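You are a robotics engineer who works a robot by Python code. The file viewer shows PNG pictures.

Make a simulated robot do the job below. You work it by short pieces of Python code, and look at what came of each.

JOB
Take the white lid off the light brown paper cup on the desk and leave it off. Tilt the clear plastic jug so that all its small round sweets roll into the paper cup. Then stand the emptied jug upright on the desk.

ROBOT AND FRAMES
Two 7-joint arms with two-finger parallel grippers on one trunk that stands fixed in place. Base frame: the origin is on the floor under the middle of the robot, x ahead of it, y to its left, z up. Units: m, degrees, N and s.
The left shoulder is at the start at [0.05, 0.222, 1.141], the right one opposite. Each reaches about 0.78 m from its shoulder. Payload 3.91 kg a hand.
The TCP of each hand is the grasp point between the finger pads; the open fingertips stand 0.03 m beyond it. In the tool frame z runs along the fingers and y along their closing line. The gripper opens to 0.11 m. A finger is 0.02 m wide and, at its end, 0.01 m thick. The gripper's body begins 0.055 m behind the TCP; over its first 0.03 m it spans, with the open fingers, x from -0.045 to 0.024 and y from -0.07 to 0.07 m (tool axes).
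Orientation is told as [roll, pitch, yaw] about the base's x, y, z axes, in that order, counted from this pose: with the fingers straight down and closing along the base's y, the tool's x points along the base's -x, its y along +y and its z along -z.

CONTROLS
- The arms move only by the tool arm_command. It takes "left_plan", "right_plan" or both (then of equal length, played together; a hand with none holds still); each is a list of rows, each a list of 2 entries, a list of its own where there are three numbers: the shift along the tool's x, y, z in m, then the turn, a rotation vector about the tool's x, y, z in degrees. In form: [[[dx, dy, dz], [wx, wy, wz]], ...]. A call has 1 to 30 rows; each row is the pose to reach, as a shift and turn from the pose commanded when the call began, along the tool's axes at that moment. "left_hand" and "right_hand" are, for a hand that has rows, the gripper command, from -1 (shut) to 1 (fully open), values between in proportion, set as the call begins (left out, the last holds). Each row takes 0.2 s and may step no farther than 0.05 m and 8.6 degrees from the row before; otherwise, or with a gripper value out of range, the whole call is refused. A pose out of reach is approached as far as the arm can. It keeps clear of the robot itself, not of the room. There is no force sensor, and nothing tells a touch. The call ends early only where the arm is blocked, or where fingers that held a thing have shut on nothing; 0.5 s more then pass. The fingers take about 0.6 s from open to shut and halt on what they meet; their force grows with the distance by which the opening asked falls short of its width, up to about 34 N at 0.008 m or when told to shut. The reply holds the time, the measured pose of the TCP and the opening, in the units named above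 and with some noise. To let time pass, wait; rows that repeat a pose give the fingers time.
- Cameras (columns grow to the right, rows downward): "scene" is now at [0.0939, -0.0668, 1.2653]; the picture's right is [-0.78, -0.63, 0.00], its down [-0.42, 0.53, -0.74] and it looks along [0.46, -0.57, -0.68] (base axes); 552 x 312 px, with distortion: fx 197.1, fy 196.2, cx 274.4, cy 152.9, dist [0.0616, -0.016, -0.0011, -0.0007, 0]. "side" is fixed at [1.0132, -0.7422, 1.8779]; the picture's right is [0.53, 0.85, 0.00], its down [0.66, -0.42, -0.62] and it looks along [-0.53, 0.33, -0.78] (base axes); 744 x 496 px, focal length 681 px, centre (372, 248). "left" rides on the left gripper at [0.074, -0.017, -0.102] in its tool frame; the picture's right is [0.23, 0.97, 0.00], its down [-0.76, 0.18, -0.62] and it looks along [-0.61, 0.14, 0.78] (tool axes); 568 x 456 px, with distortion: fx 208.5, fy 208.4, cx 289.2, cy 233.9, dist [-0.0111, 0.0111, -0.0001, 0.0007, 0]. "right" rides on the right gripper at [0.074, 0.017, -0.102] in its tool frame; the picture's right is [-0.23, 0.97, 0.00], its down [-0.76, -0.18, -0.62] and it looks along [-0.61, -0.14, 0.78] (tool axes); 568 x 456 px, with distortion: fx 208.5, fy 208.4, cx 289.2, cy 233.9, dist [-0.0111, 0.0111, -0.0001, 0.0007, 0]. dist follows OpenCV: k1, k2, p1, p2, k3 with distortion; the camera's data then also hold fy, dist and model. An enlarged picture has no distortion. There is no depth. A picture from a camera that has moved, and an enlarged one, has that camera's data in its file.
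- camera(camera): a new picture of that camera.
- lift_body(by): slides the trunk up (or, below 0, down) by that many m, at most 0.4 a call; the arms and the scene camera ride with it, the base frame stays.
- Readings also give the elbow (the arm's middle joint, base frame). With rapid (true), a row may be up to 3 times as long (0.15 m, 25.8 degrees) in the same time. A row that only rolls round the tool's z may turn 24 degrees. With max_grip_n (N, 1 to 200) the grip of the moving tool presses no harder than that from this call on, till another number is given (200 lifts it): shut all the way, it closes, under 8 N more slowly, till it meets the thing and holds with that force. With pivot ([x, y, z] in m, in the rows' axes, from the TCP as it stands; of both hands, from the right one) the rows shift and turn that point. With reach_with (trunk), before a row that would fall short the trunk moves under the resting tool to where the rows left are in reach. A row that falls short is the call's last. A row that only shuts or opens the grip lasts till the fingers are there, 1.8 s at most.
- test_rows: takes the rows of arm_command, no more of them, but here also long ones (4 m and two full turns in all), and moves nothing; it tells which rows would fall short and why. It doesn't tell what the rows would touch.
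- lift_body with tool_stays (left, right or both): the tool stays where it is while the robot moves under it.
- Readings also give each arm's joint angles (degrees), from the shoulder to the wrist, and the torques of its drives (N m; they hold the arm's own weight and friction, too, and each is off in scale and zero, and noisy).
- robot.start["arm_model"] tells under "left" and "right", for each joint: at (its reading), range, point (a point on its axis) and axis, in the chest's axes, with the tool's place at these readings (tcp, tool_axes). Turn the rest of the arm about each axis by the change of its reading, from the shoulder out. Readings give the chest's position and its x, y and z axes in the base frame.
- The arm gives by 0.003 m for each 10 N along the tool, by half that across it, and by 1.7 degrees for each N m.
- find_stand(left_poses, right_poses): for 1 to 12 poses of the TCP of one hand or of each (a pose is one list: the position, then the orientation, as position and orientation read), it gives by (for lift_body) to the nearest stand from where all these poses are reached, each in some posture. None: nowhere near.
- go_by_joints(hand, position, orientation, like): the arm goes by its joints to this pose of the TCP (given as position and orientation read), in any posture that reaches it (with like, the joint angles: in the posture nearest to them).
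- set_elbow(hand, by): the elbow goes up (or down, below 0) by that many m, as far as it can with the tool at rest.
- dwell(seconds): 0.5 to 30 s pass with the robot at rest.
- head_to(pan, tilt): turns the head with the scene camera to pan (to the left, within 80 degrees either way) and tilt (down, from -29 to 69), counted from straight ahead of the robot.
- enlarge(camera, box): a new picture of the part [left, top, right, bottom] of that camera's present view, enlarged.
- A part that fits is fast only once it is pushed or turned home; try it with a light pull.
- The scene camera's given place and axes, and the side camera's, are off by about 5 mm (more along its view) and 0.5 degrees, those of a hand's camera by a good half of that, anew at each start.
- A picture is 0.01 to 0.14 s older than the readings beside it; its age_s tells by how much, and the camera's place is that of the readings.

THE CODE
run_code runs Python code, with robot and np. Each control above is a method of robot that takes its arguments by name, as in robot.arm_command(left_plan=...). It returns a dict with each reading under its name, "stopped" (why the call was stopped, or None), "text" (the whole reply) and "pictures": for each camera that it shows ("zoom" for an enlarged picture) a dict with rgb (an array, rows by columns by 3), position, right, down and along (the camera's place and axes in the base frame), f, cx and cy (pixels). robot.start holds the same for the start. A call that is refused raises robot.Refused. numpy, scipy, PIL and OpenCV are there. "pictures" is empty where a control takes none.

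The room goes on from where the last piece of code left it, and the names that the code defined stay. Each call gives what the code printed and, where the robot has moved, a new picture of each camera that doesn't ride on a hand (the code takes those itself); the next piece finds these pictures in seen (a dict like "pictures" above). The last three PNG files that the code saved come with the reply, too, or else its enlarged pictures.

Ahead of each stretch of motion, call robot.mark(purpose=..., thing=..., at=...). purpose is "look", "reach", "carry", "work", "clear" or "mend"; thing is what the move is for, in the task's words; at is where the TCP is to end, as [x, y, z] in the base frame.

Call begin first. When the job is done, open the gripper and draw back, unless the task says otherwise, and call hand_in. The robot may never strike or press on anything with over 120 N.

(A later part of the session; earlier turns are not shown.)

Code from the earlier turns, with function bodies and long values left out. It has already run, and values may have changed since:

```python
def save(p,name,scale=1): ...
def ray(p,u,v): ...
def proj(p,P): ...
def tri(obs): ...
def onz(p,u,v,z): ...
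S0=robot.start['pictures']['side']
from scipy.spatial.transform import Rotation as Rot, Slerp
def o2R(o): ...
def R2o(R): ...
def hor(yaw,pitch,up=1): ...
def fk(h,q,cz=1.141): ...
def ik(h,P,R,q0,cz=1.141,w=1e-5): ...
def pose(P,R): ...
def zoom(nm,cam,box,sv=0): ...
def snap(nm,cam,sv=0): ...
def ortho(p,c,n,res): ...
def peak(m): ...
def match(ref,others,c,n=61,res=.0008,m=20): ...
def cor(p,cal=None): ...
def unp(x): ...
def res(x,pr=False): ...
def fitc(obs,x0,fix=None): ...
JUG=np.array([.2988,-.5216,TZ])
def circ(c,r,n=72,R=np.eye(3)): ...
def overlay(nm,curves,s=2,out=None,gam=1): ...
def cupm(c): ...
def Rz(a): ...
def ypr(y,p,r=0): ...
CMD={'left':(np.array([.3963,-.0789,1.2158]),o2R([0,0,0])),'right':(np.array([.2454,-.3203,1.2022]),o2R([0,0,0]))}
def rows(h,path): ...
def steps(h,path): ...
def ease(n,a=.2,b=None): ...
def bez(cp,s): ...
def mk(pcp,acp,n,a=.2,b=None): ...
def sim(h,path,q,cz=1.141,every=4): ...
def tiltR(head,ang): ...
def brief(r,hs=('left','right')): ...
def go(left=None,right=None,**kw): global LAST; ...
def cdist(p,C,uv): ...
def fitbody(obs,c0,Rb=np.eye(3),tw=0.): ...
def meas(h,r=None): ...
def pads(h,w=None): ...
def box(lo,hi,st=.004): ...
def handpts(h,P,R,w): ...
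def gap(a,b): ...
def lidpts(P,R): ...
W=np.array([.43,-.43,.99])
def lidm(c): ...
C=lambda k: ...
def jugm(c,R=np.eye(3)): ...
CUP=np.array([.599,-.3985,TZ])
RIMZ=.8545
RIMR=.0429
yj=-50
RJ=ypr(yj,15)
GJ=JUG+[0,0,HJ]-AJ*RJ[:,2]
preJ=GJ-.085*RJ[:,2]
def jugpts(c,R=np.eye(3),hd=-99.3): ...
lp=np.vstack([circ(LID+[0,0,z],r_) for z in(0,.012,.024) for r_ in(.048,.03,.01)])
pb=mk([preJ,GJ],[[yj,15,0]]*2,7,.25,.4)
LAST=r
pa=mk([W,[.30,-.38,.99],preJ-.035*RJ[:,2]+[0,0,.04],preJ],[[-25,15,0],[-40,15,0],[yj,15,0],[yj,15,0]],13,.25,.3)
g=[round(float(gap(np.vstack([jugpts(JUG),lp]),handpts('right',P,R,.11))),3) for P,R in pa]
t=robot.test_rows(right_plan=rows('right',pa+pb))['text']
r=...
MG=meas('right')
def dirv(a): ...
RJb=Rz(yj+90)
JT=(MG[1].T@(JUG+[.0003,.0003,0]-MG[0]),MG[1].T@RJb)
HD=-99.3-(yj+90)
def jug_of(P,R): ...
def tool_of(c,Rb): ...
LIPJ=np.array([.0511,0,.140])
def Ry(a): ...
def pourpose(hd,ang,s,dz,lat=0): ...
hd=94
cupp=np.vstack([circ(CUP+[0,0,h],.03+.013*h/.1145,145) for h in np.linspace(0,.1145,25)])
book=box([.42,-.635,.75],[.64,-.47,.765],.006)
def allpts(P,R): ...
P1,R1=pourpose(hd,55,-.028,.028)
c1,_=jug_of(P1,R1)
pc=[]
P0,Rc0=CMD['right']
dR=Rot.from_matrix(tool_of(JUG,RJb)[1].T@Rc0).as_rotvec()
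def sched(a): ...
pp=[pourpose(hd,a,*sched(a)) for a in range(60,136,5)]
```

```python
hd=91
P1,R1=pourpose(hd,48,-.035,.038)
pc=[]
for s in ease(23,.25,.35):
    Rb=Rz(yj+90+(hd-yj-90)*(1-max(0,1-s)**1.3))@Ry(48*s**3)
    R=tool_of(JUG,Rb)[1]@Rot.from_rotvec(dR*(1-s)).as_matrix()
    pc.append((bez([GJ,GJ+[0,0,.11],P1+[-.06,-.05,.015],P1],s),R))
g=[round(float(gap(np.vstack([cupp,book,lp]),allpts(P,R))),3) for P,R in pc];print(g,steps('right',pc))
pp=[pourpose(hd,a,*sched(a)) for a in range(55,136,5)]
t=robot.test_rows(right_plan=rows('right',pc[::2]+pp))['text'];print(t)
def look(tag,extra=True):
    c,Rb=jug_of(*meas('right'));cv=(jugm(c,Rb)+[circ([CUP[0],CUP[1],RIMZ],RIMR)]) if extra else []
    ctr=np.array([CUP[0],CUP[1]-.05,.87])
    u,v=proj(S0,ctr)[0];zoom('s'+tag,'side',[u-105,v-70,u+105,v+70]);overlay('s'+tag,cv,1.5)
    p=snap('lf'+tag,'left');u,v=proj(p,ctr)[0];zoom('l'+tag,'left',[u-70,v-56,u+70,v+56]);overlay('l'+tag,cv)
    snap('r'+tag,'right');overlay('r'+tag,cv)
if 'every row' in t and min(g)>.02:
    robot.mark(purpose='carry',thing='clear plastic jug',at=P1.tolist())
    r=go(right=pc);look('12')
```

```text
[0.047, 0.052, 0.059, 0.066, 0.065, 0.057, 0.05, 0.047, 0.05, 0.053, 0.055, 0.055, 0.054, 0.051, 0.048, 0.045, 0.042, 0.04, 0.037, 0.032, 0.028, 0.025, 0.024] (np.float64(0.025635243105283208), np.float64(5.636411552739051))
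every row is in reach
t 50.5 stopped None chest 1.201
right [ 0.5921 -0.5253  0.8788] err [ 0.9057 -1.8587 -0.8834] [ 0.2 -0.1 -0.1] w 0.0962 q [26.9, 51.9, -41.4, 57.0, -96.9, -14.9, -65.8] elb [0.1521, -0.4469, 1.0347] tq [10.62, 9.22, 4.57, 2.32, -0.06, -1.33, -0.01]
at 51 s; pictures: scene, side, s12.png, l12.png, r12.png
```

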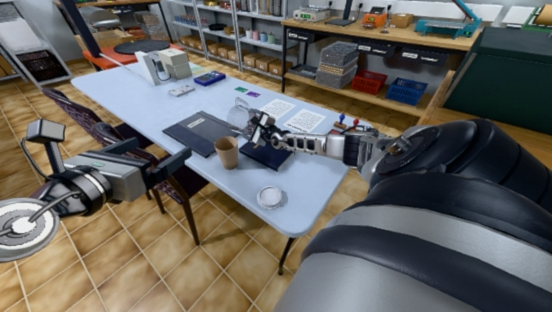

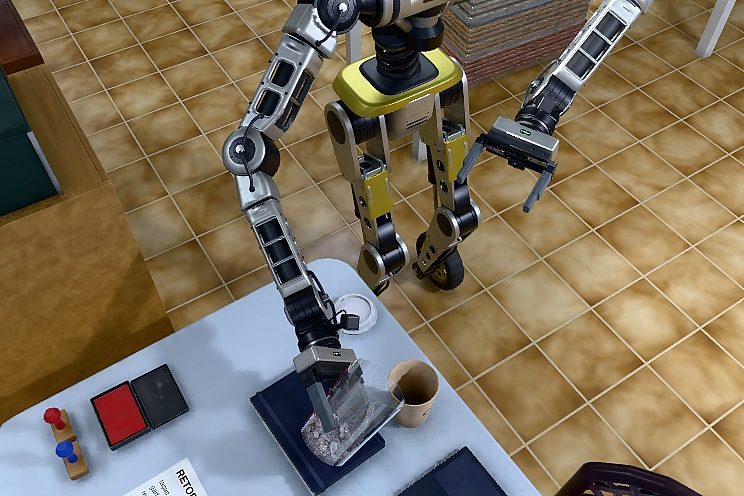

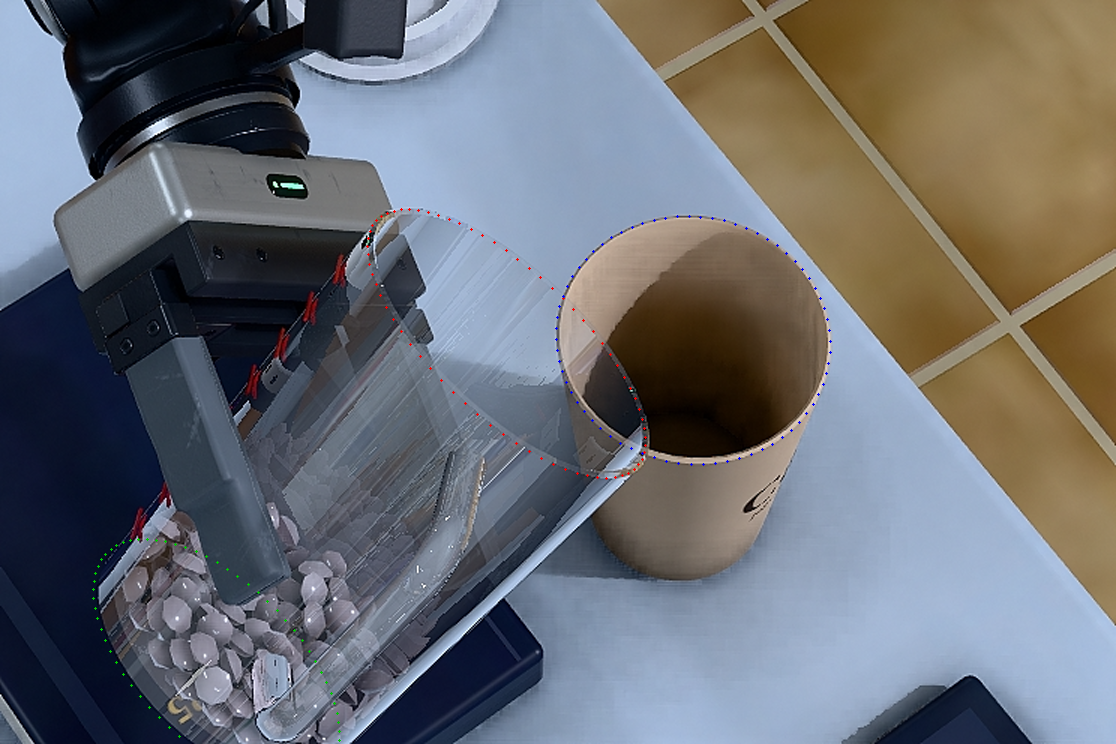

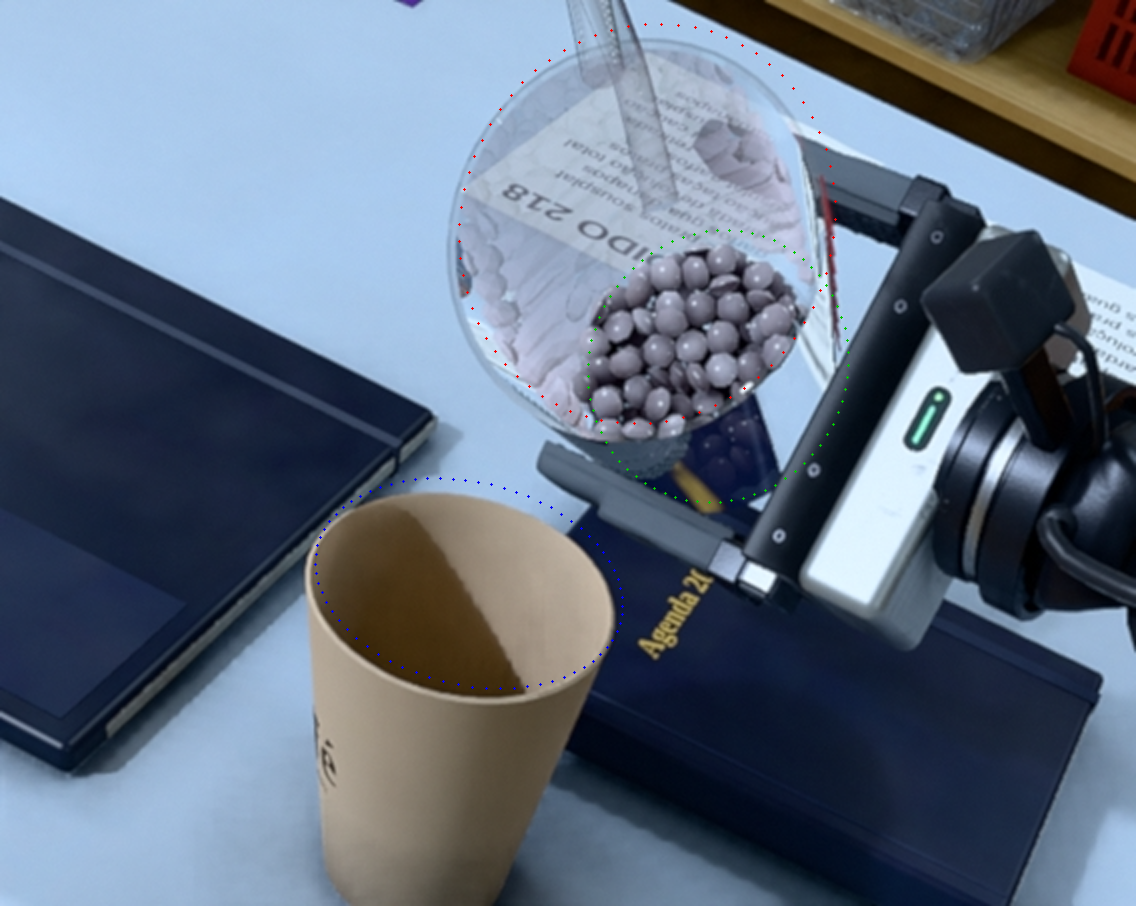

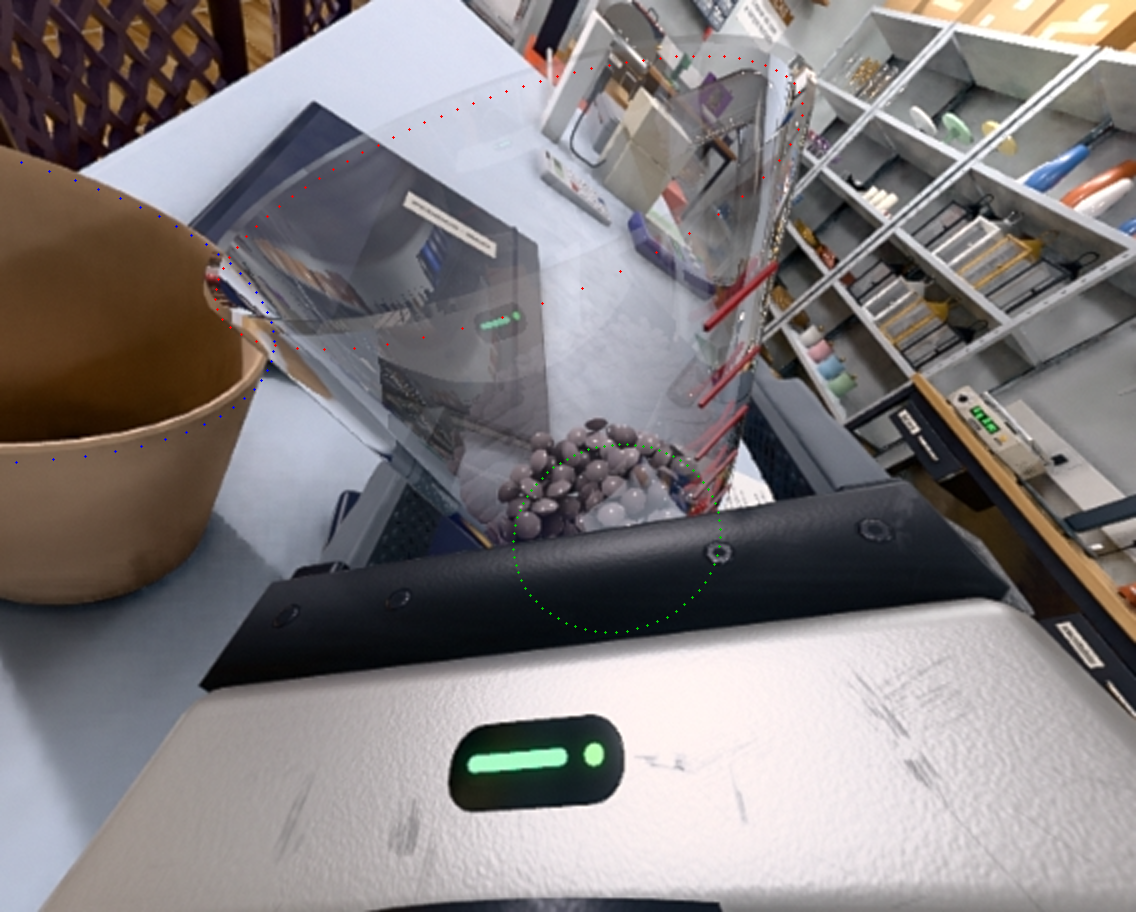

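```python
def sched(a): return np.interp(a,[48,70,85,105,135],[-.035,-.019,-.015,-.015,-.014]),np.interp(a,[48,70,85,105,135],[.038,.017,.009,.002,-.002])
def tilt(a0,a1,n,ea=.15,eb=.15): return [pourpose(hd,a0+(a1-a0)*s,*sched(a0+(a1-a0)*s)) for s in ease(n,ea,eb)]
robot.mark(purpose='work',thing='clear plastic jug',at=pourpose(hd,120,*sched(120))[0].tolist())
r=go(right=tilt(48,82,20,.1,.6));look('13')
```

```text
t 55.4 stopped None chest 1.201
right [ 0.5928 -0.4952  0.9043] err [ 2.0836  0.8624 -0.3822] [ 0.4  0.  -0. ] w 0.0961 q [20.6, 48.3, -31.9, 65.4, -83.6, -21.8, -120.1] elb [0.138, -0.4382, 1.0151] tq [9.68, 9.76, 4.98, 3.95, -0.29, -1.19, -0.01]
at 56 s; pictures: scene, side, s13.png, l13.png, r13.png
```

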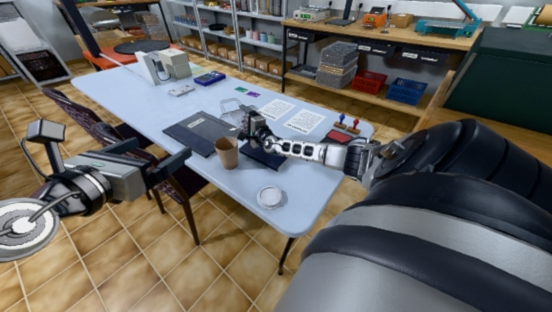

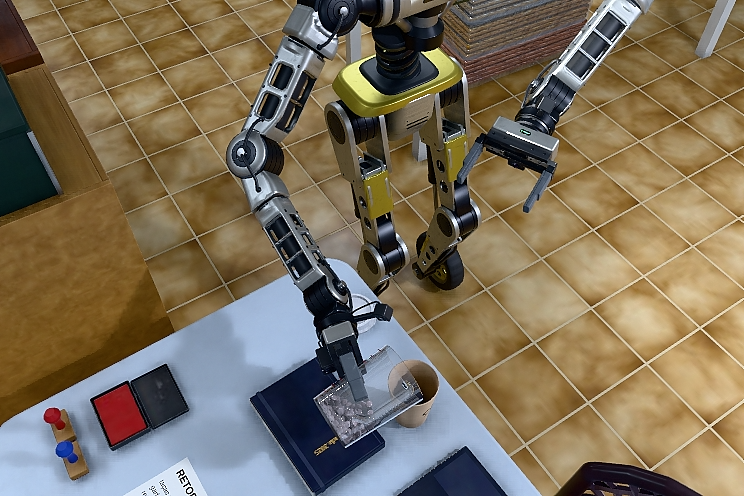

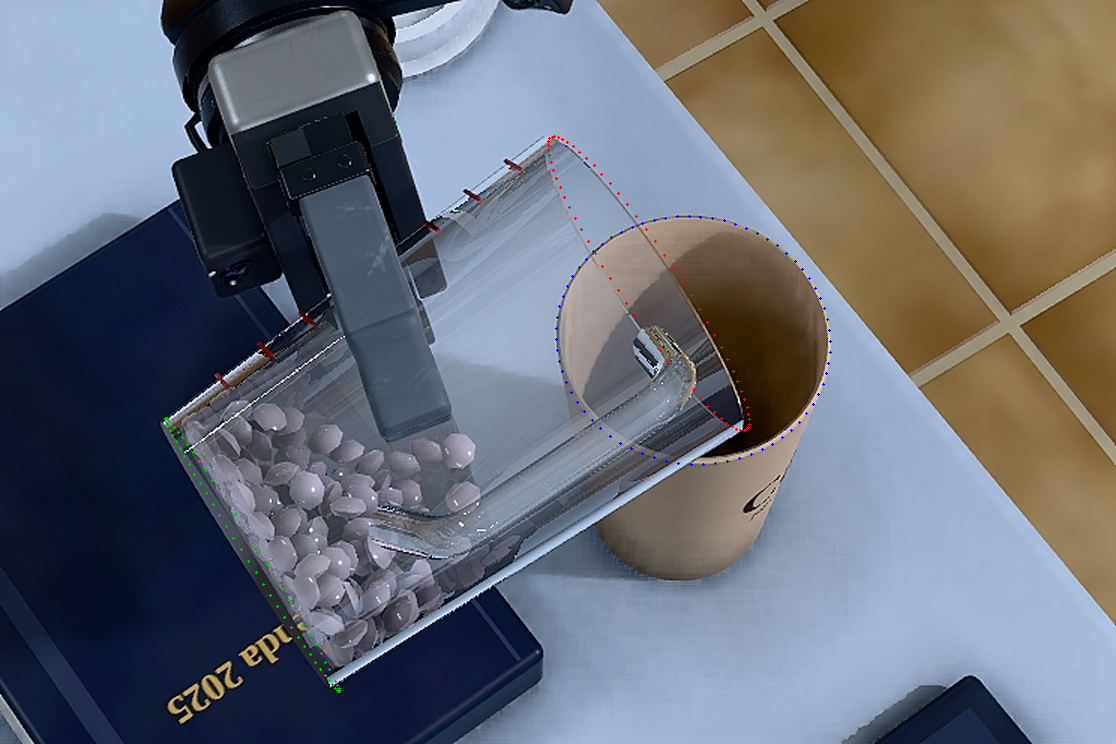

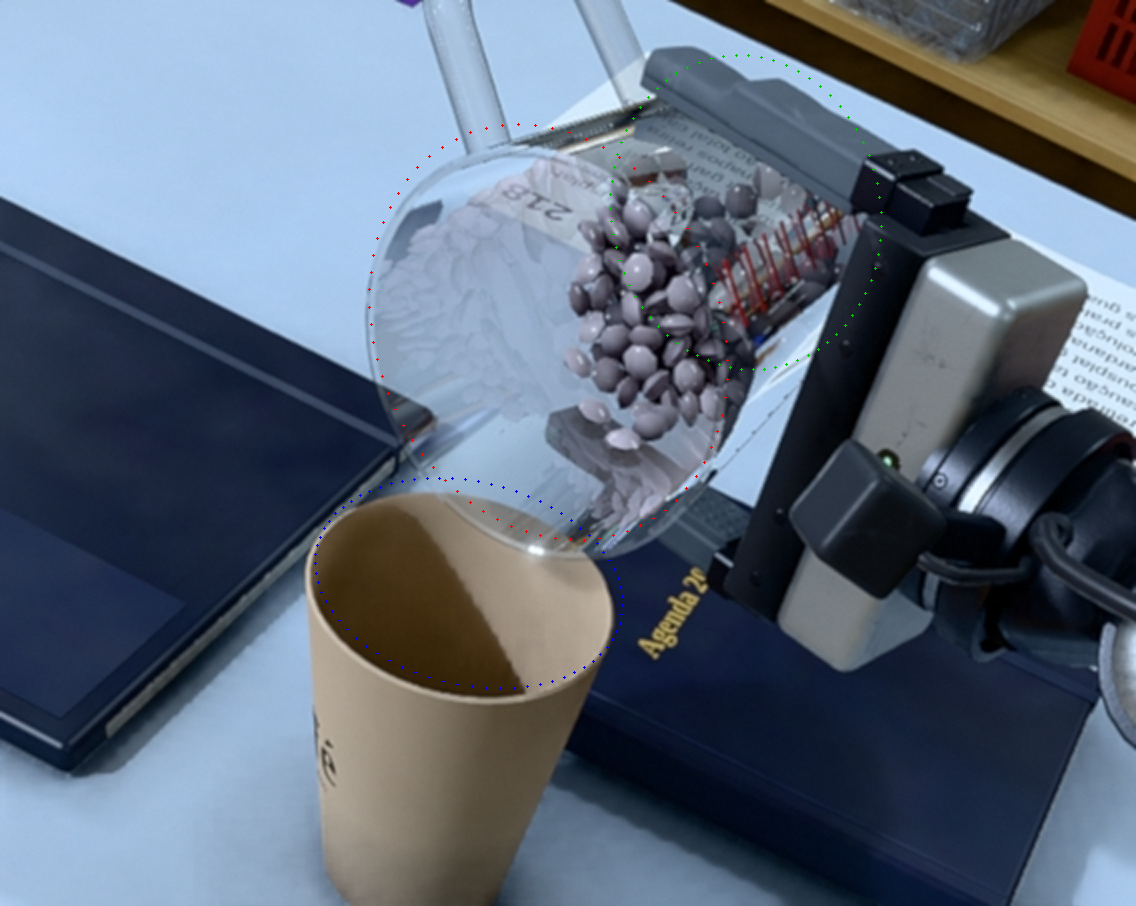

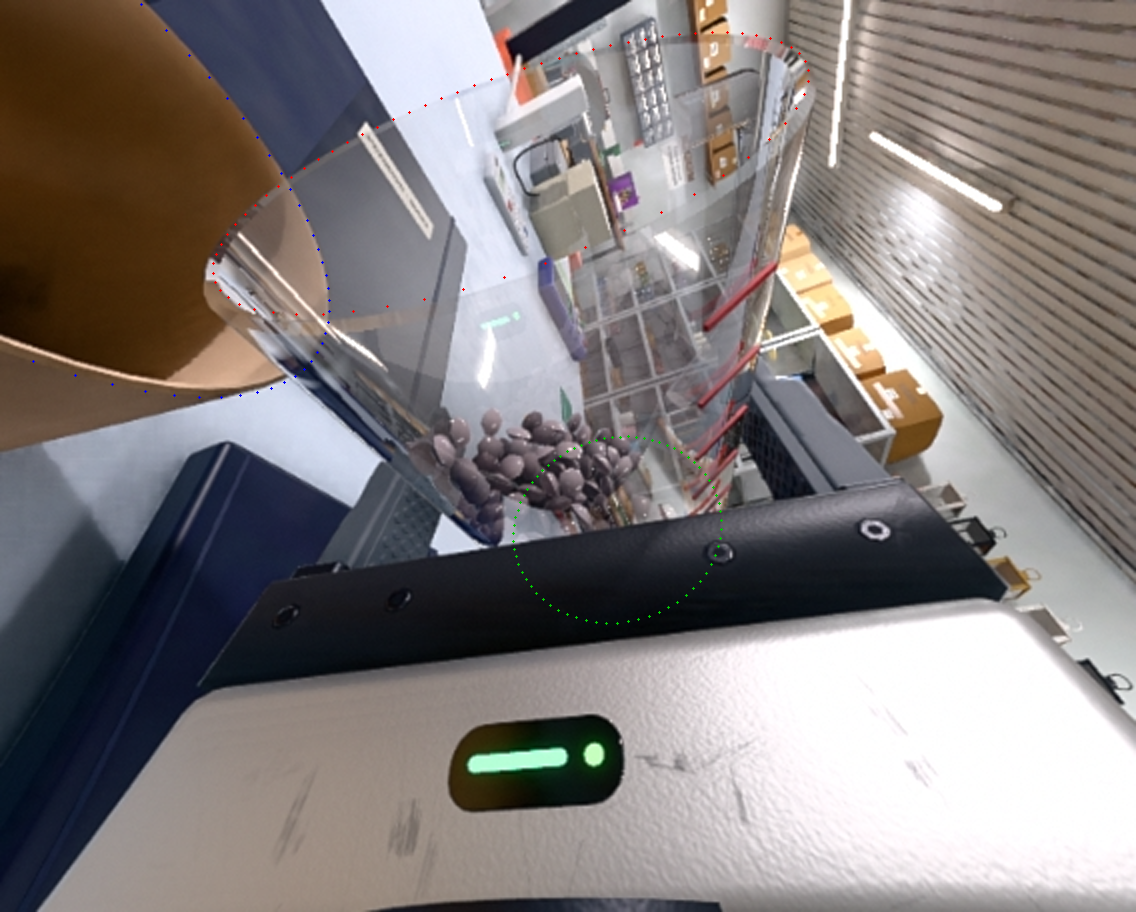

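```python
s82=sched(82)
def sched(a): return np.interp(a,[48,70,82,92,135],[-.035,-.019,s82[0],-.013,-.013]),np.interp(a,[48,70,82,90,105,135],[.038,.017,s82[1],.007,.002,-.002]),np.interp(a,[82,92],[0,.001])
r=go(right=tilt(82,95,22,.1,.5));look('14',False)
```

```text
t 60.1 stopped None chest 1.201
right [ 0.5893 -0.4824  0.9149] err [-0.1757 -0.1136 -1.8578] [ 0.1 -0.1 -0.1] w 0.0961 q [19.7, 48.1, -32.2, 68.1, -84.0, -25.9, -133.3] elb [0.1337, -0.4355, 1.0107] tq [10.21, 8.44, 4.78, 3.64, -0.34, -1.1, -0.01]
at 60 s; pictures: scene, side, s14.png, l14.png, r14.png
```

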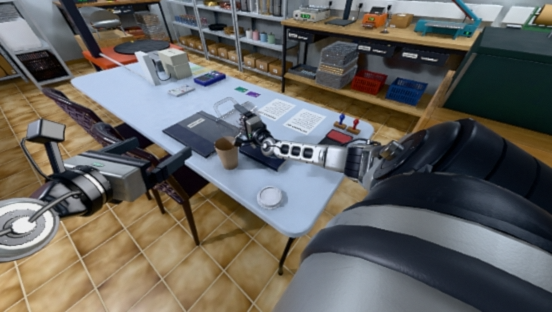

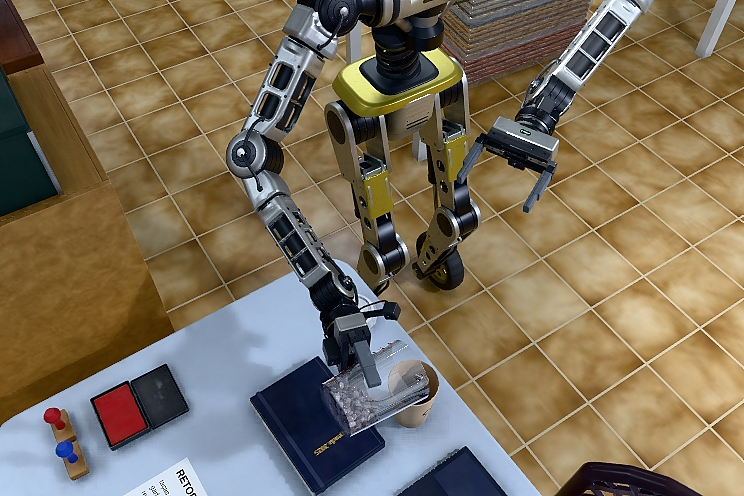

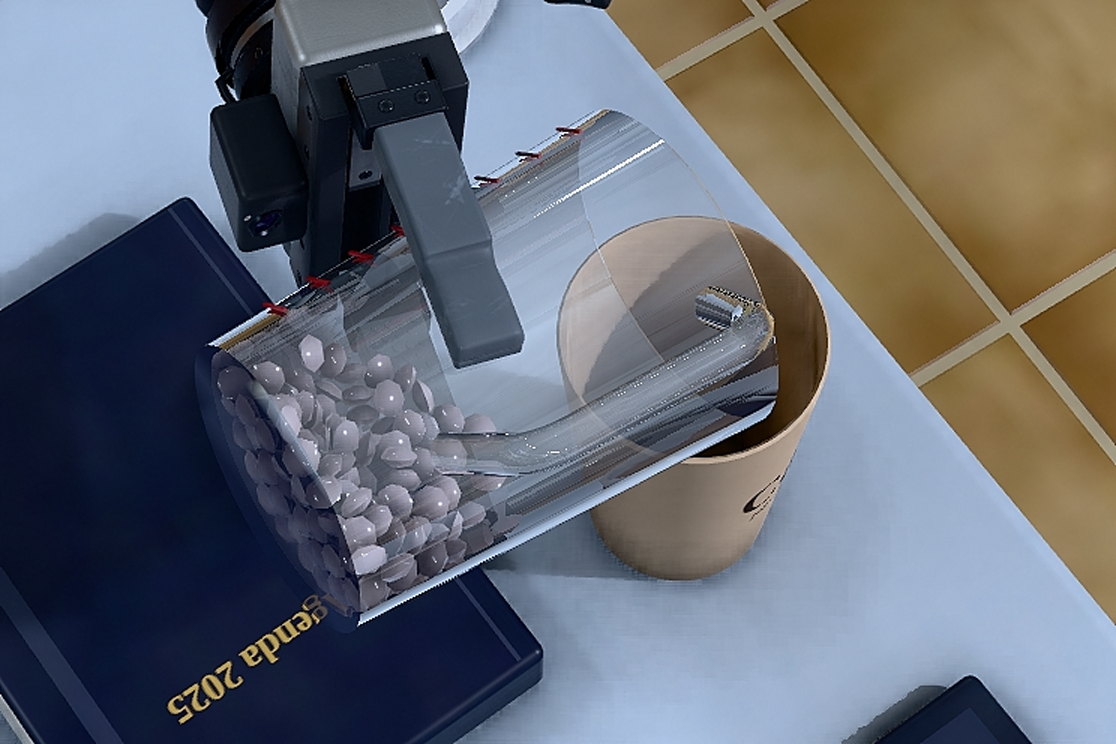

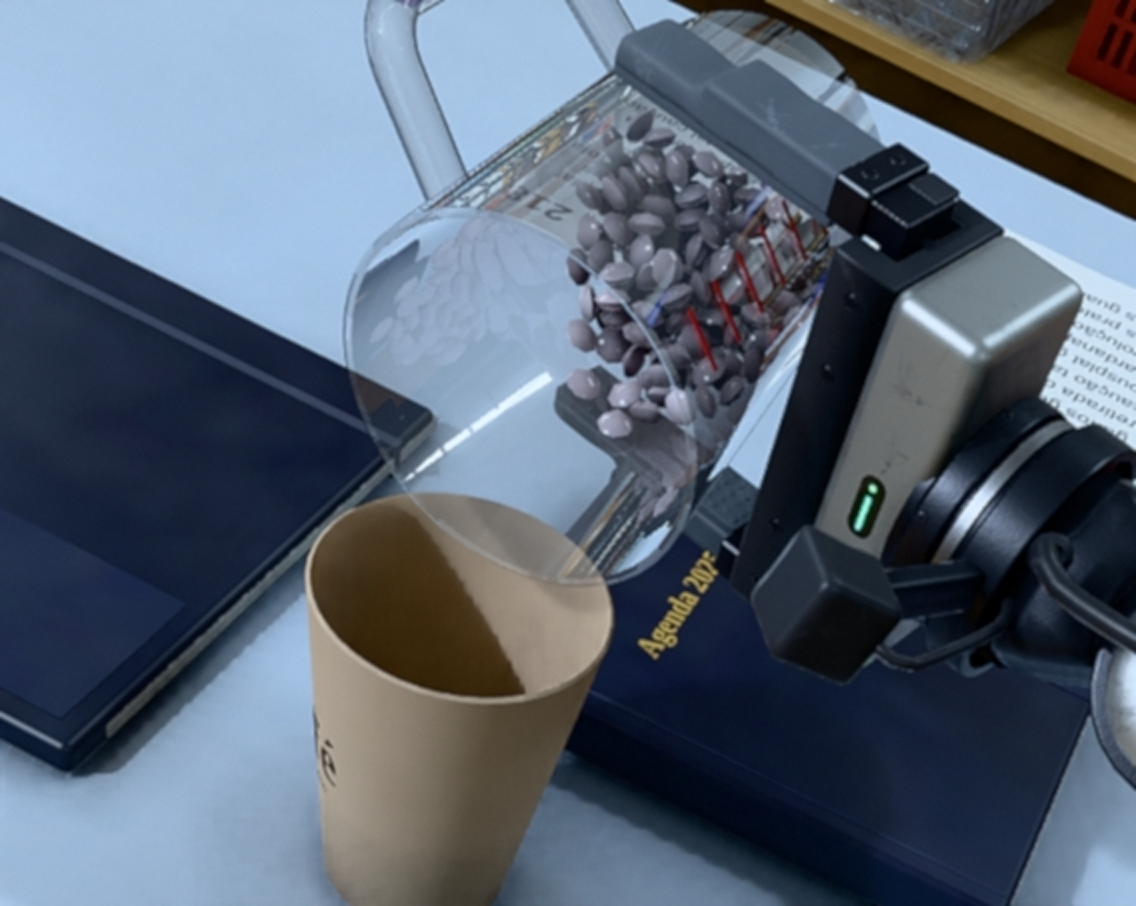

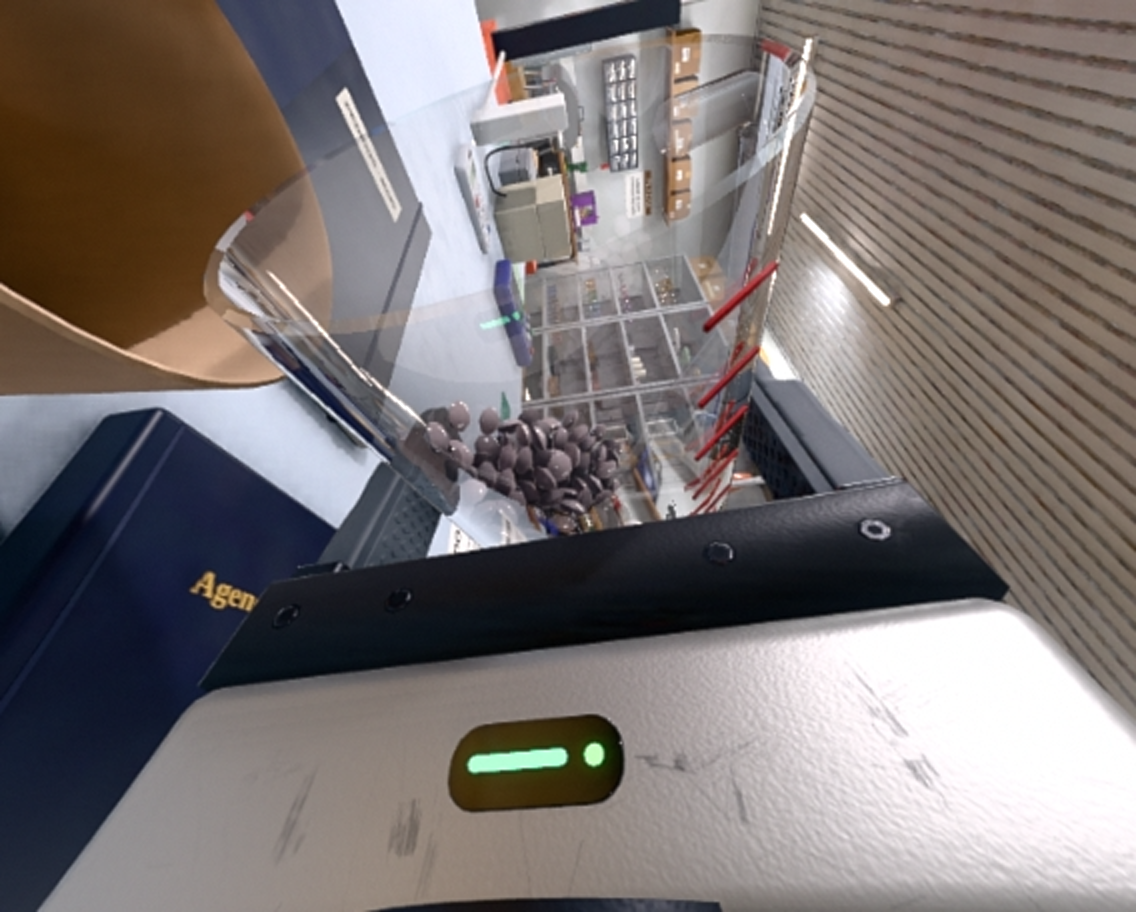

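```python
r=go(right=tilt(95,104,26,.1,.3));look('15',False)
```

```text
t 65.4 stopped None chest 1.201
right [ 0.5885 -0.473   0.9232] err [-0.8052 -0.4864 -0.9023] [-0.2  0.2  0.1] w 0.0961 q [19.2, 48.1, -32.5, 69.9, -84.7, -28.0, -142.5] elb [0.1338, -0.437, 1.0089] tq [10.44, 9.24, 4.57, 4.1, -0.34, -1.02, 0.01]
at 66 s; pictures: scene, side, s15.png, l15.png, r15.png
```

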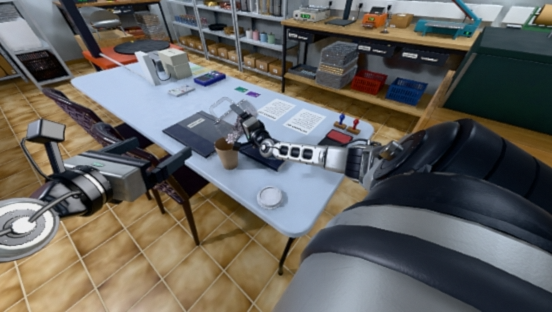

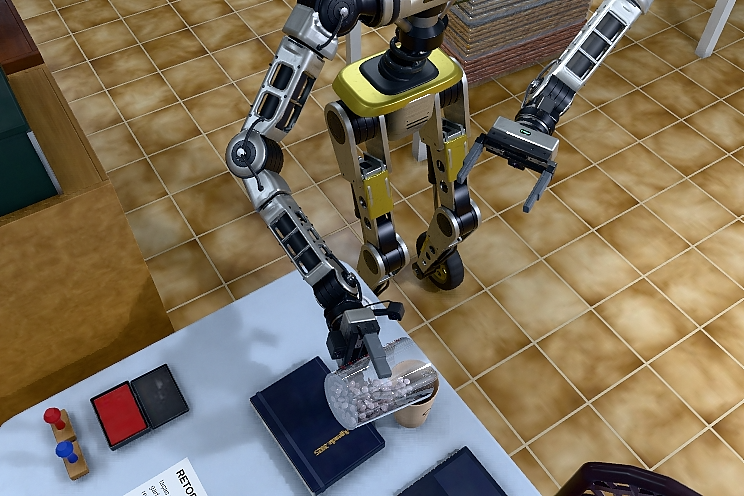

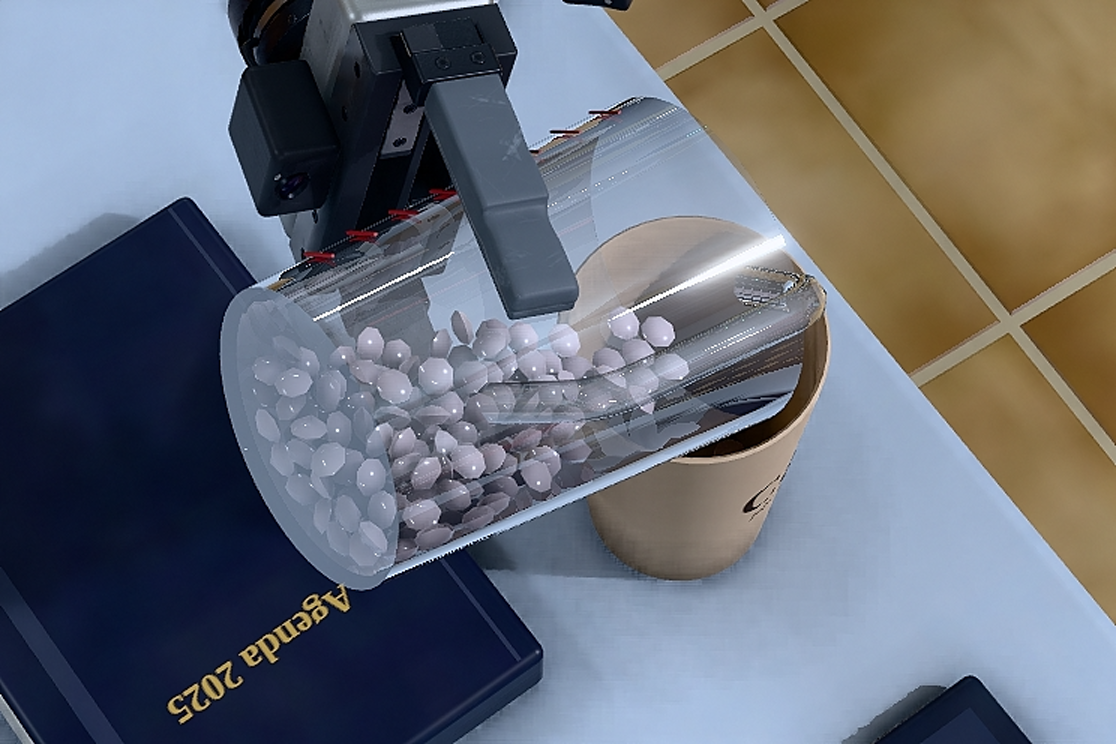

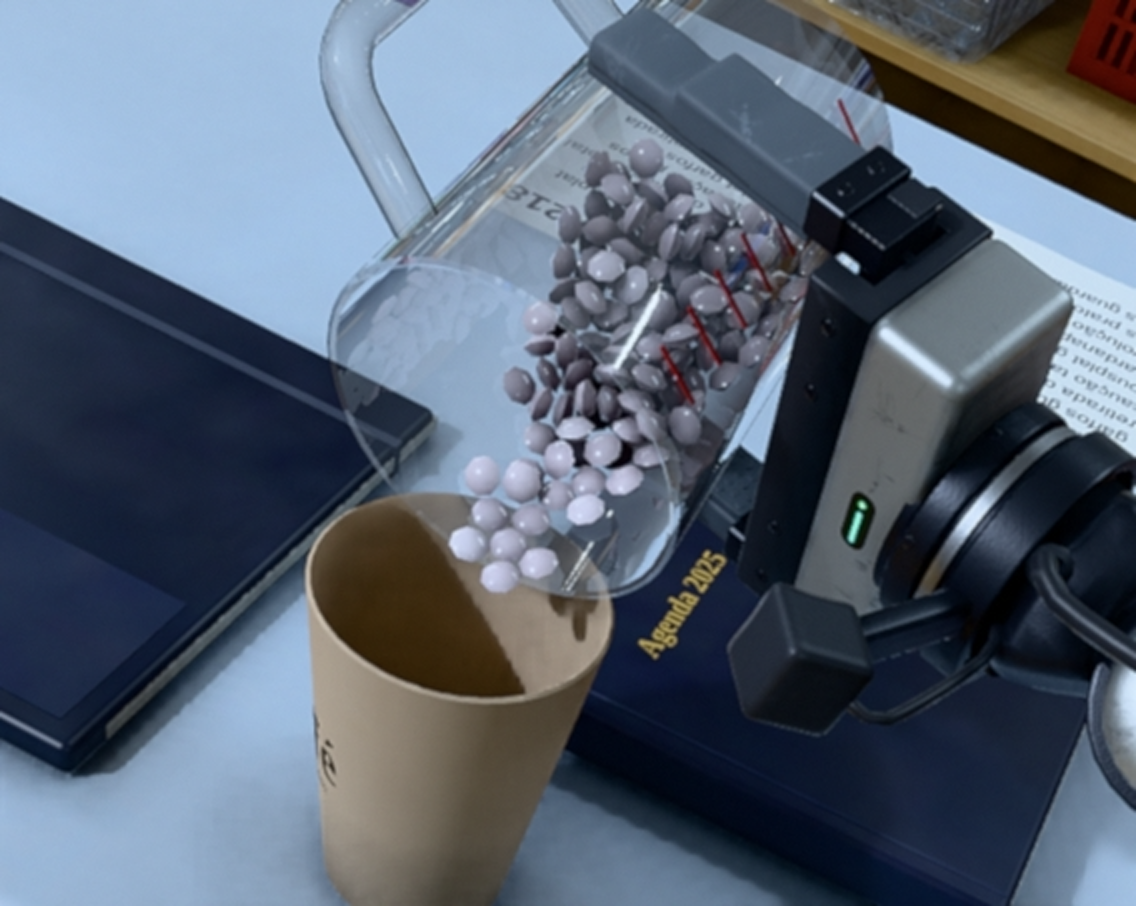

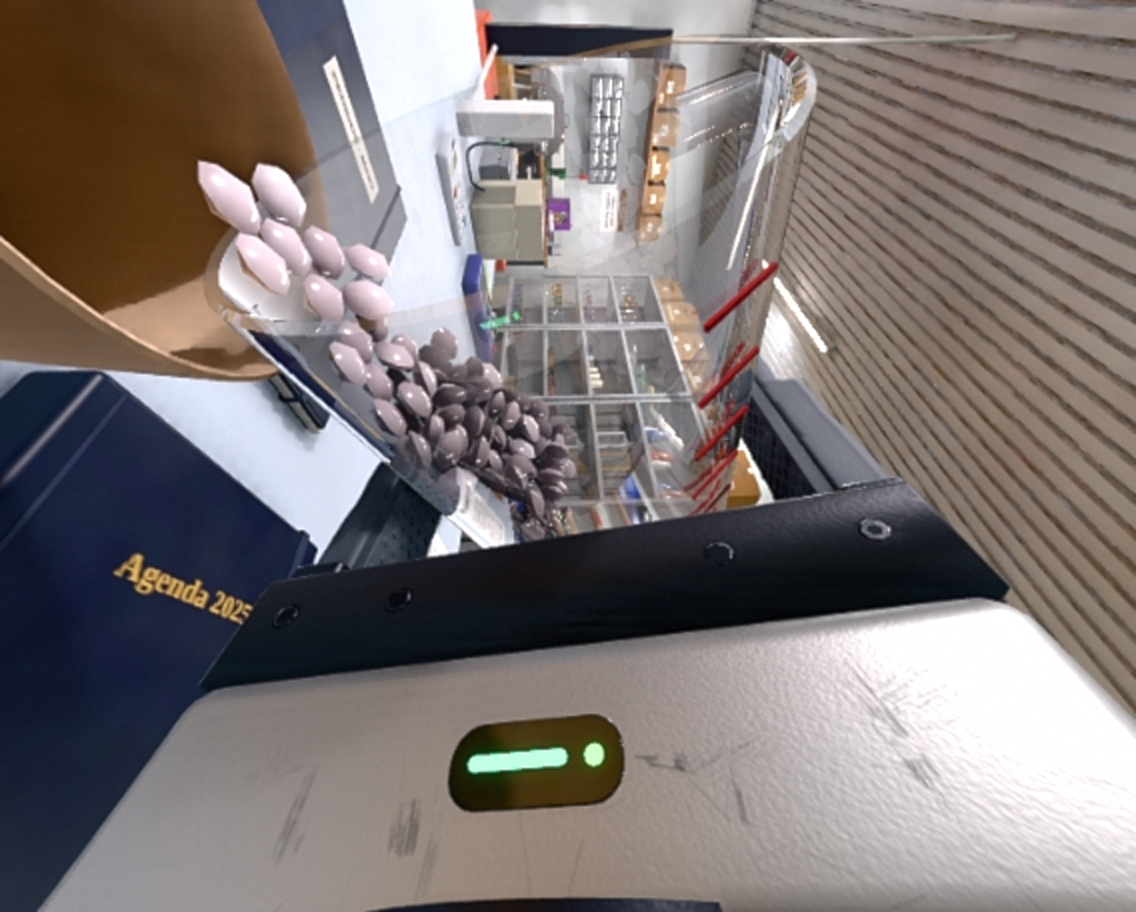

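```python
r=go(right=tilt(104,106.4,30,.05,.05));look('16',False)
```

```text
t 71.9 stopped None chest 1.201
right [ 0.5914 -0.4698  0.9249] err [ 2.1449 -0.1562 -1.1708] [ 0.2 -0.  -0. ] w 0.0961 q [19.6, 47.8, -32.8, 69.8, -85.4, -28.5, -144.0] elb [0.1337, -0.4378, 1.0084] tq [10.1, 8.3, 4.79, 3.89, -0.41, -1.1, 0.06]
at 72 s; pictures: scene, side, s16.png, l16.png, r16.png
```

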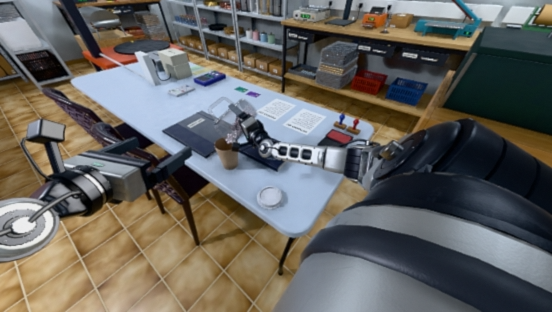

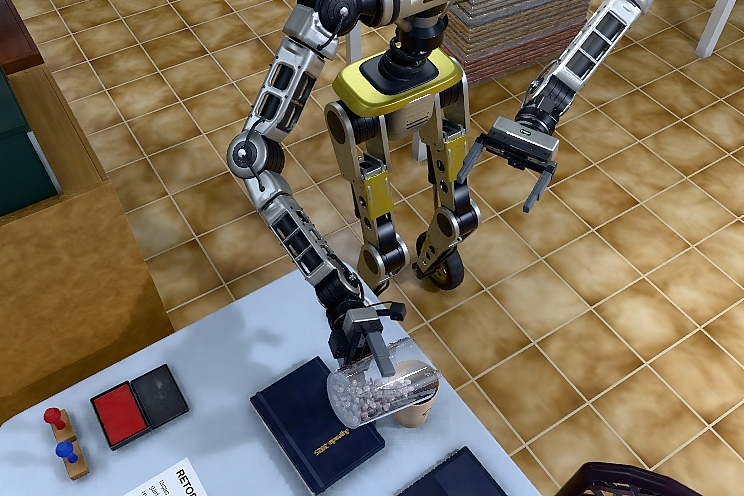

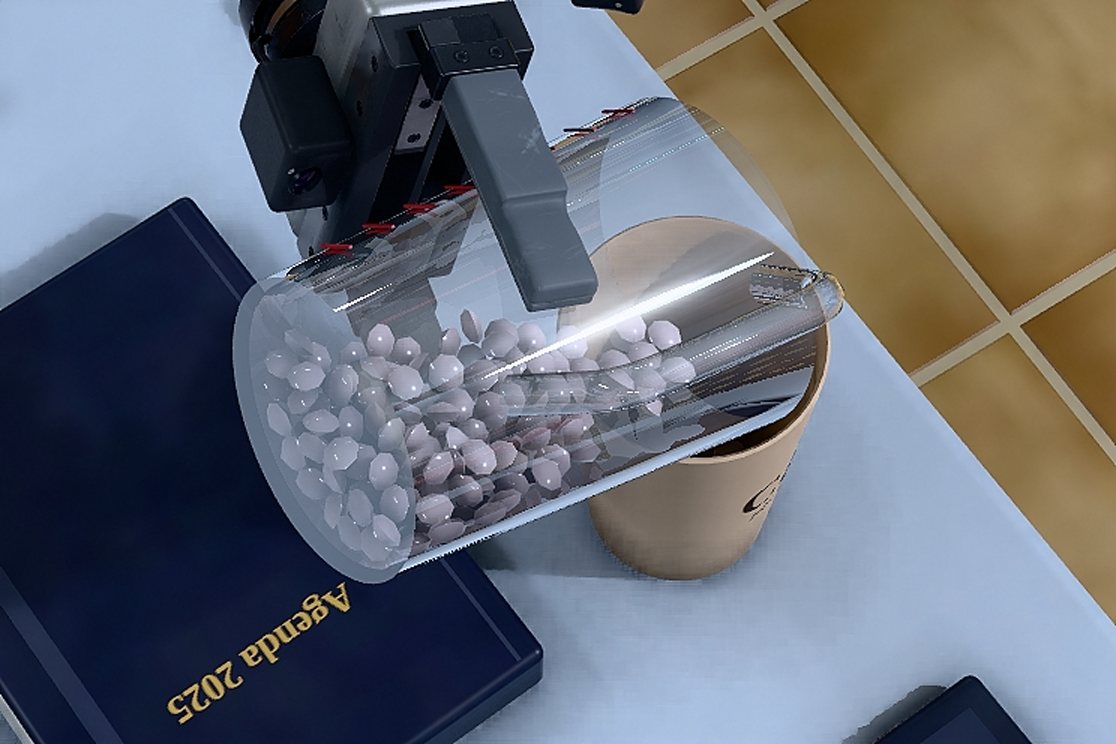

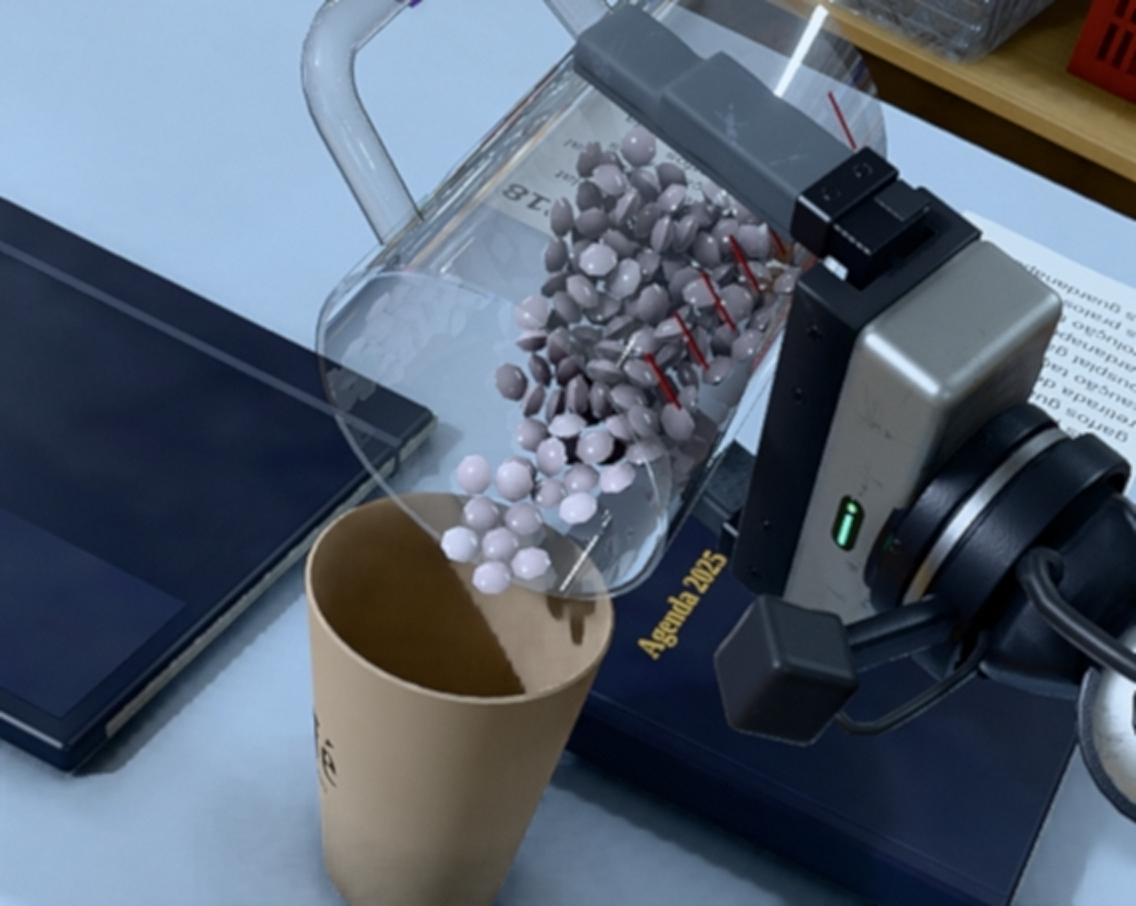

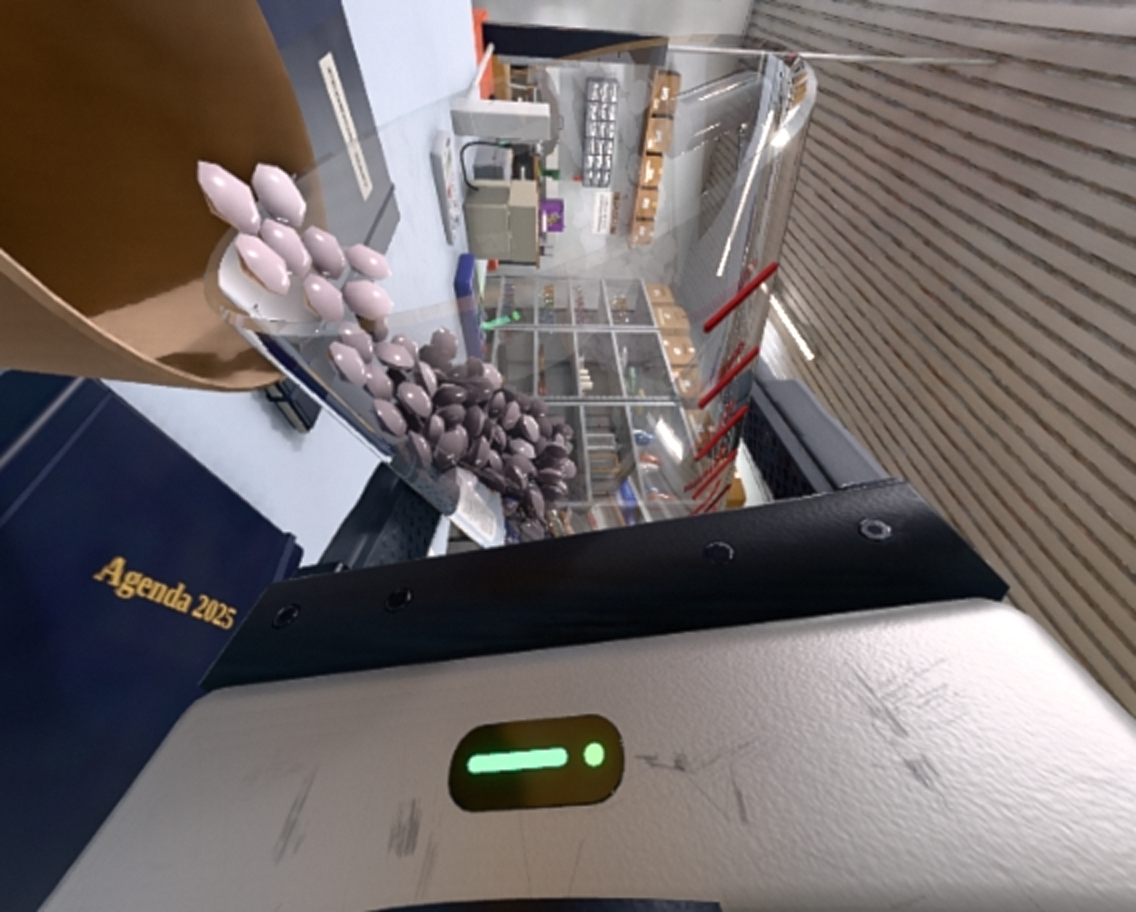

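```python
def shake(a0,a1,n,amp):
    p=tilt(a0,a1,n,.05,.05);o=[]
    for i,(P,R) in enumerate(p):
        ax=jug_of(P,R)[1][:,2];k=0 if i==n-1 else min(1,(i+1)/4)
        o.append((P+ax*amp*k*(-1)**i,R))
    return o
r=go(right=shake(106.4,108,17,.002));look('17',False)
```

```text
t 75.6 stopped None chest 1.201
right [ 0.5903 -0.4689  0.927 ] err [ 1.0793 -1.2263 -0.4487] [-0.  -0.1  0.1] w 0.0961 q [19.5, 47.8, -32.9, 70.0, -85.9, -29.0, -145.2] elb [0.1344, -0.4341, 1.0089] tq [9.93, 8.39, 4.94, 3.91, -0.28, -1.19, -0.02]
at 76 s; pictures: scene, side, s17.png, l17.png, r17.png
```

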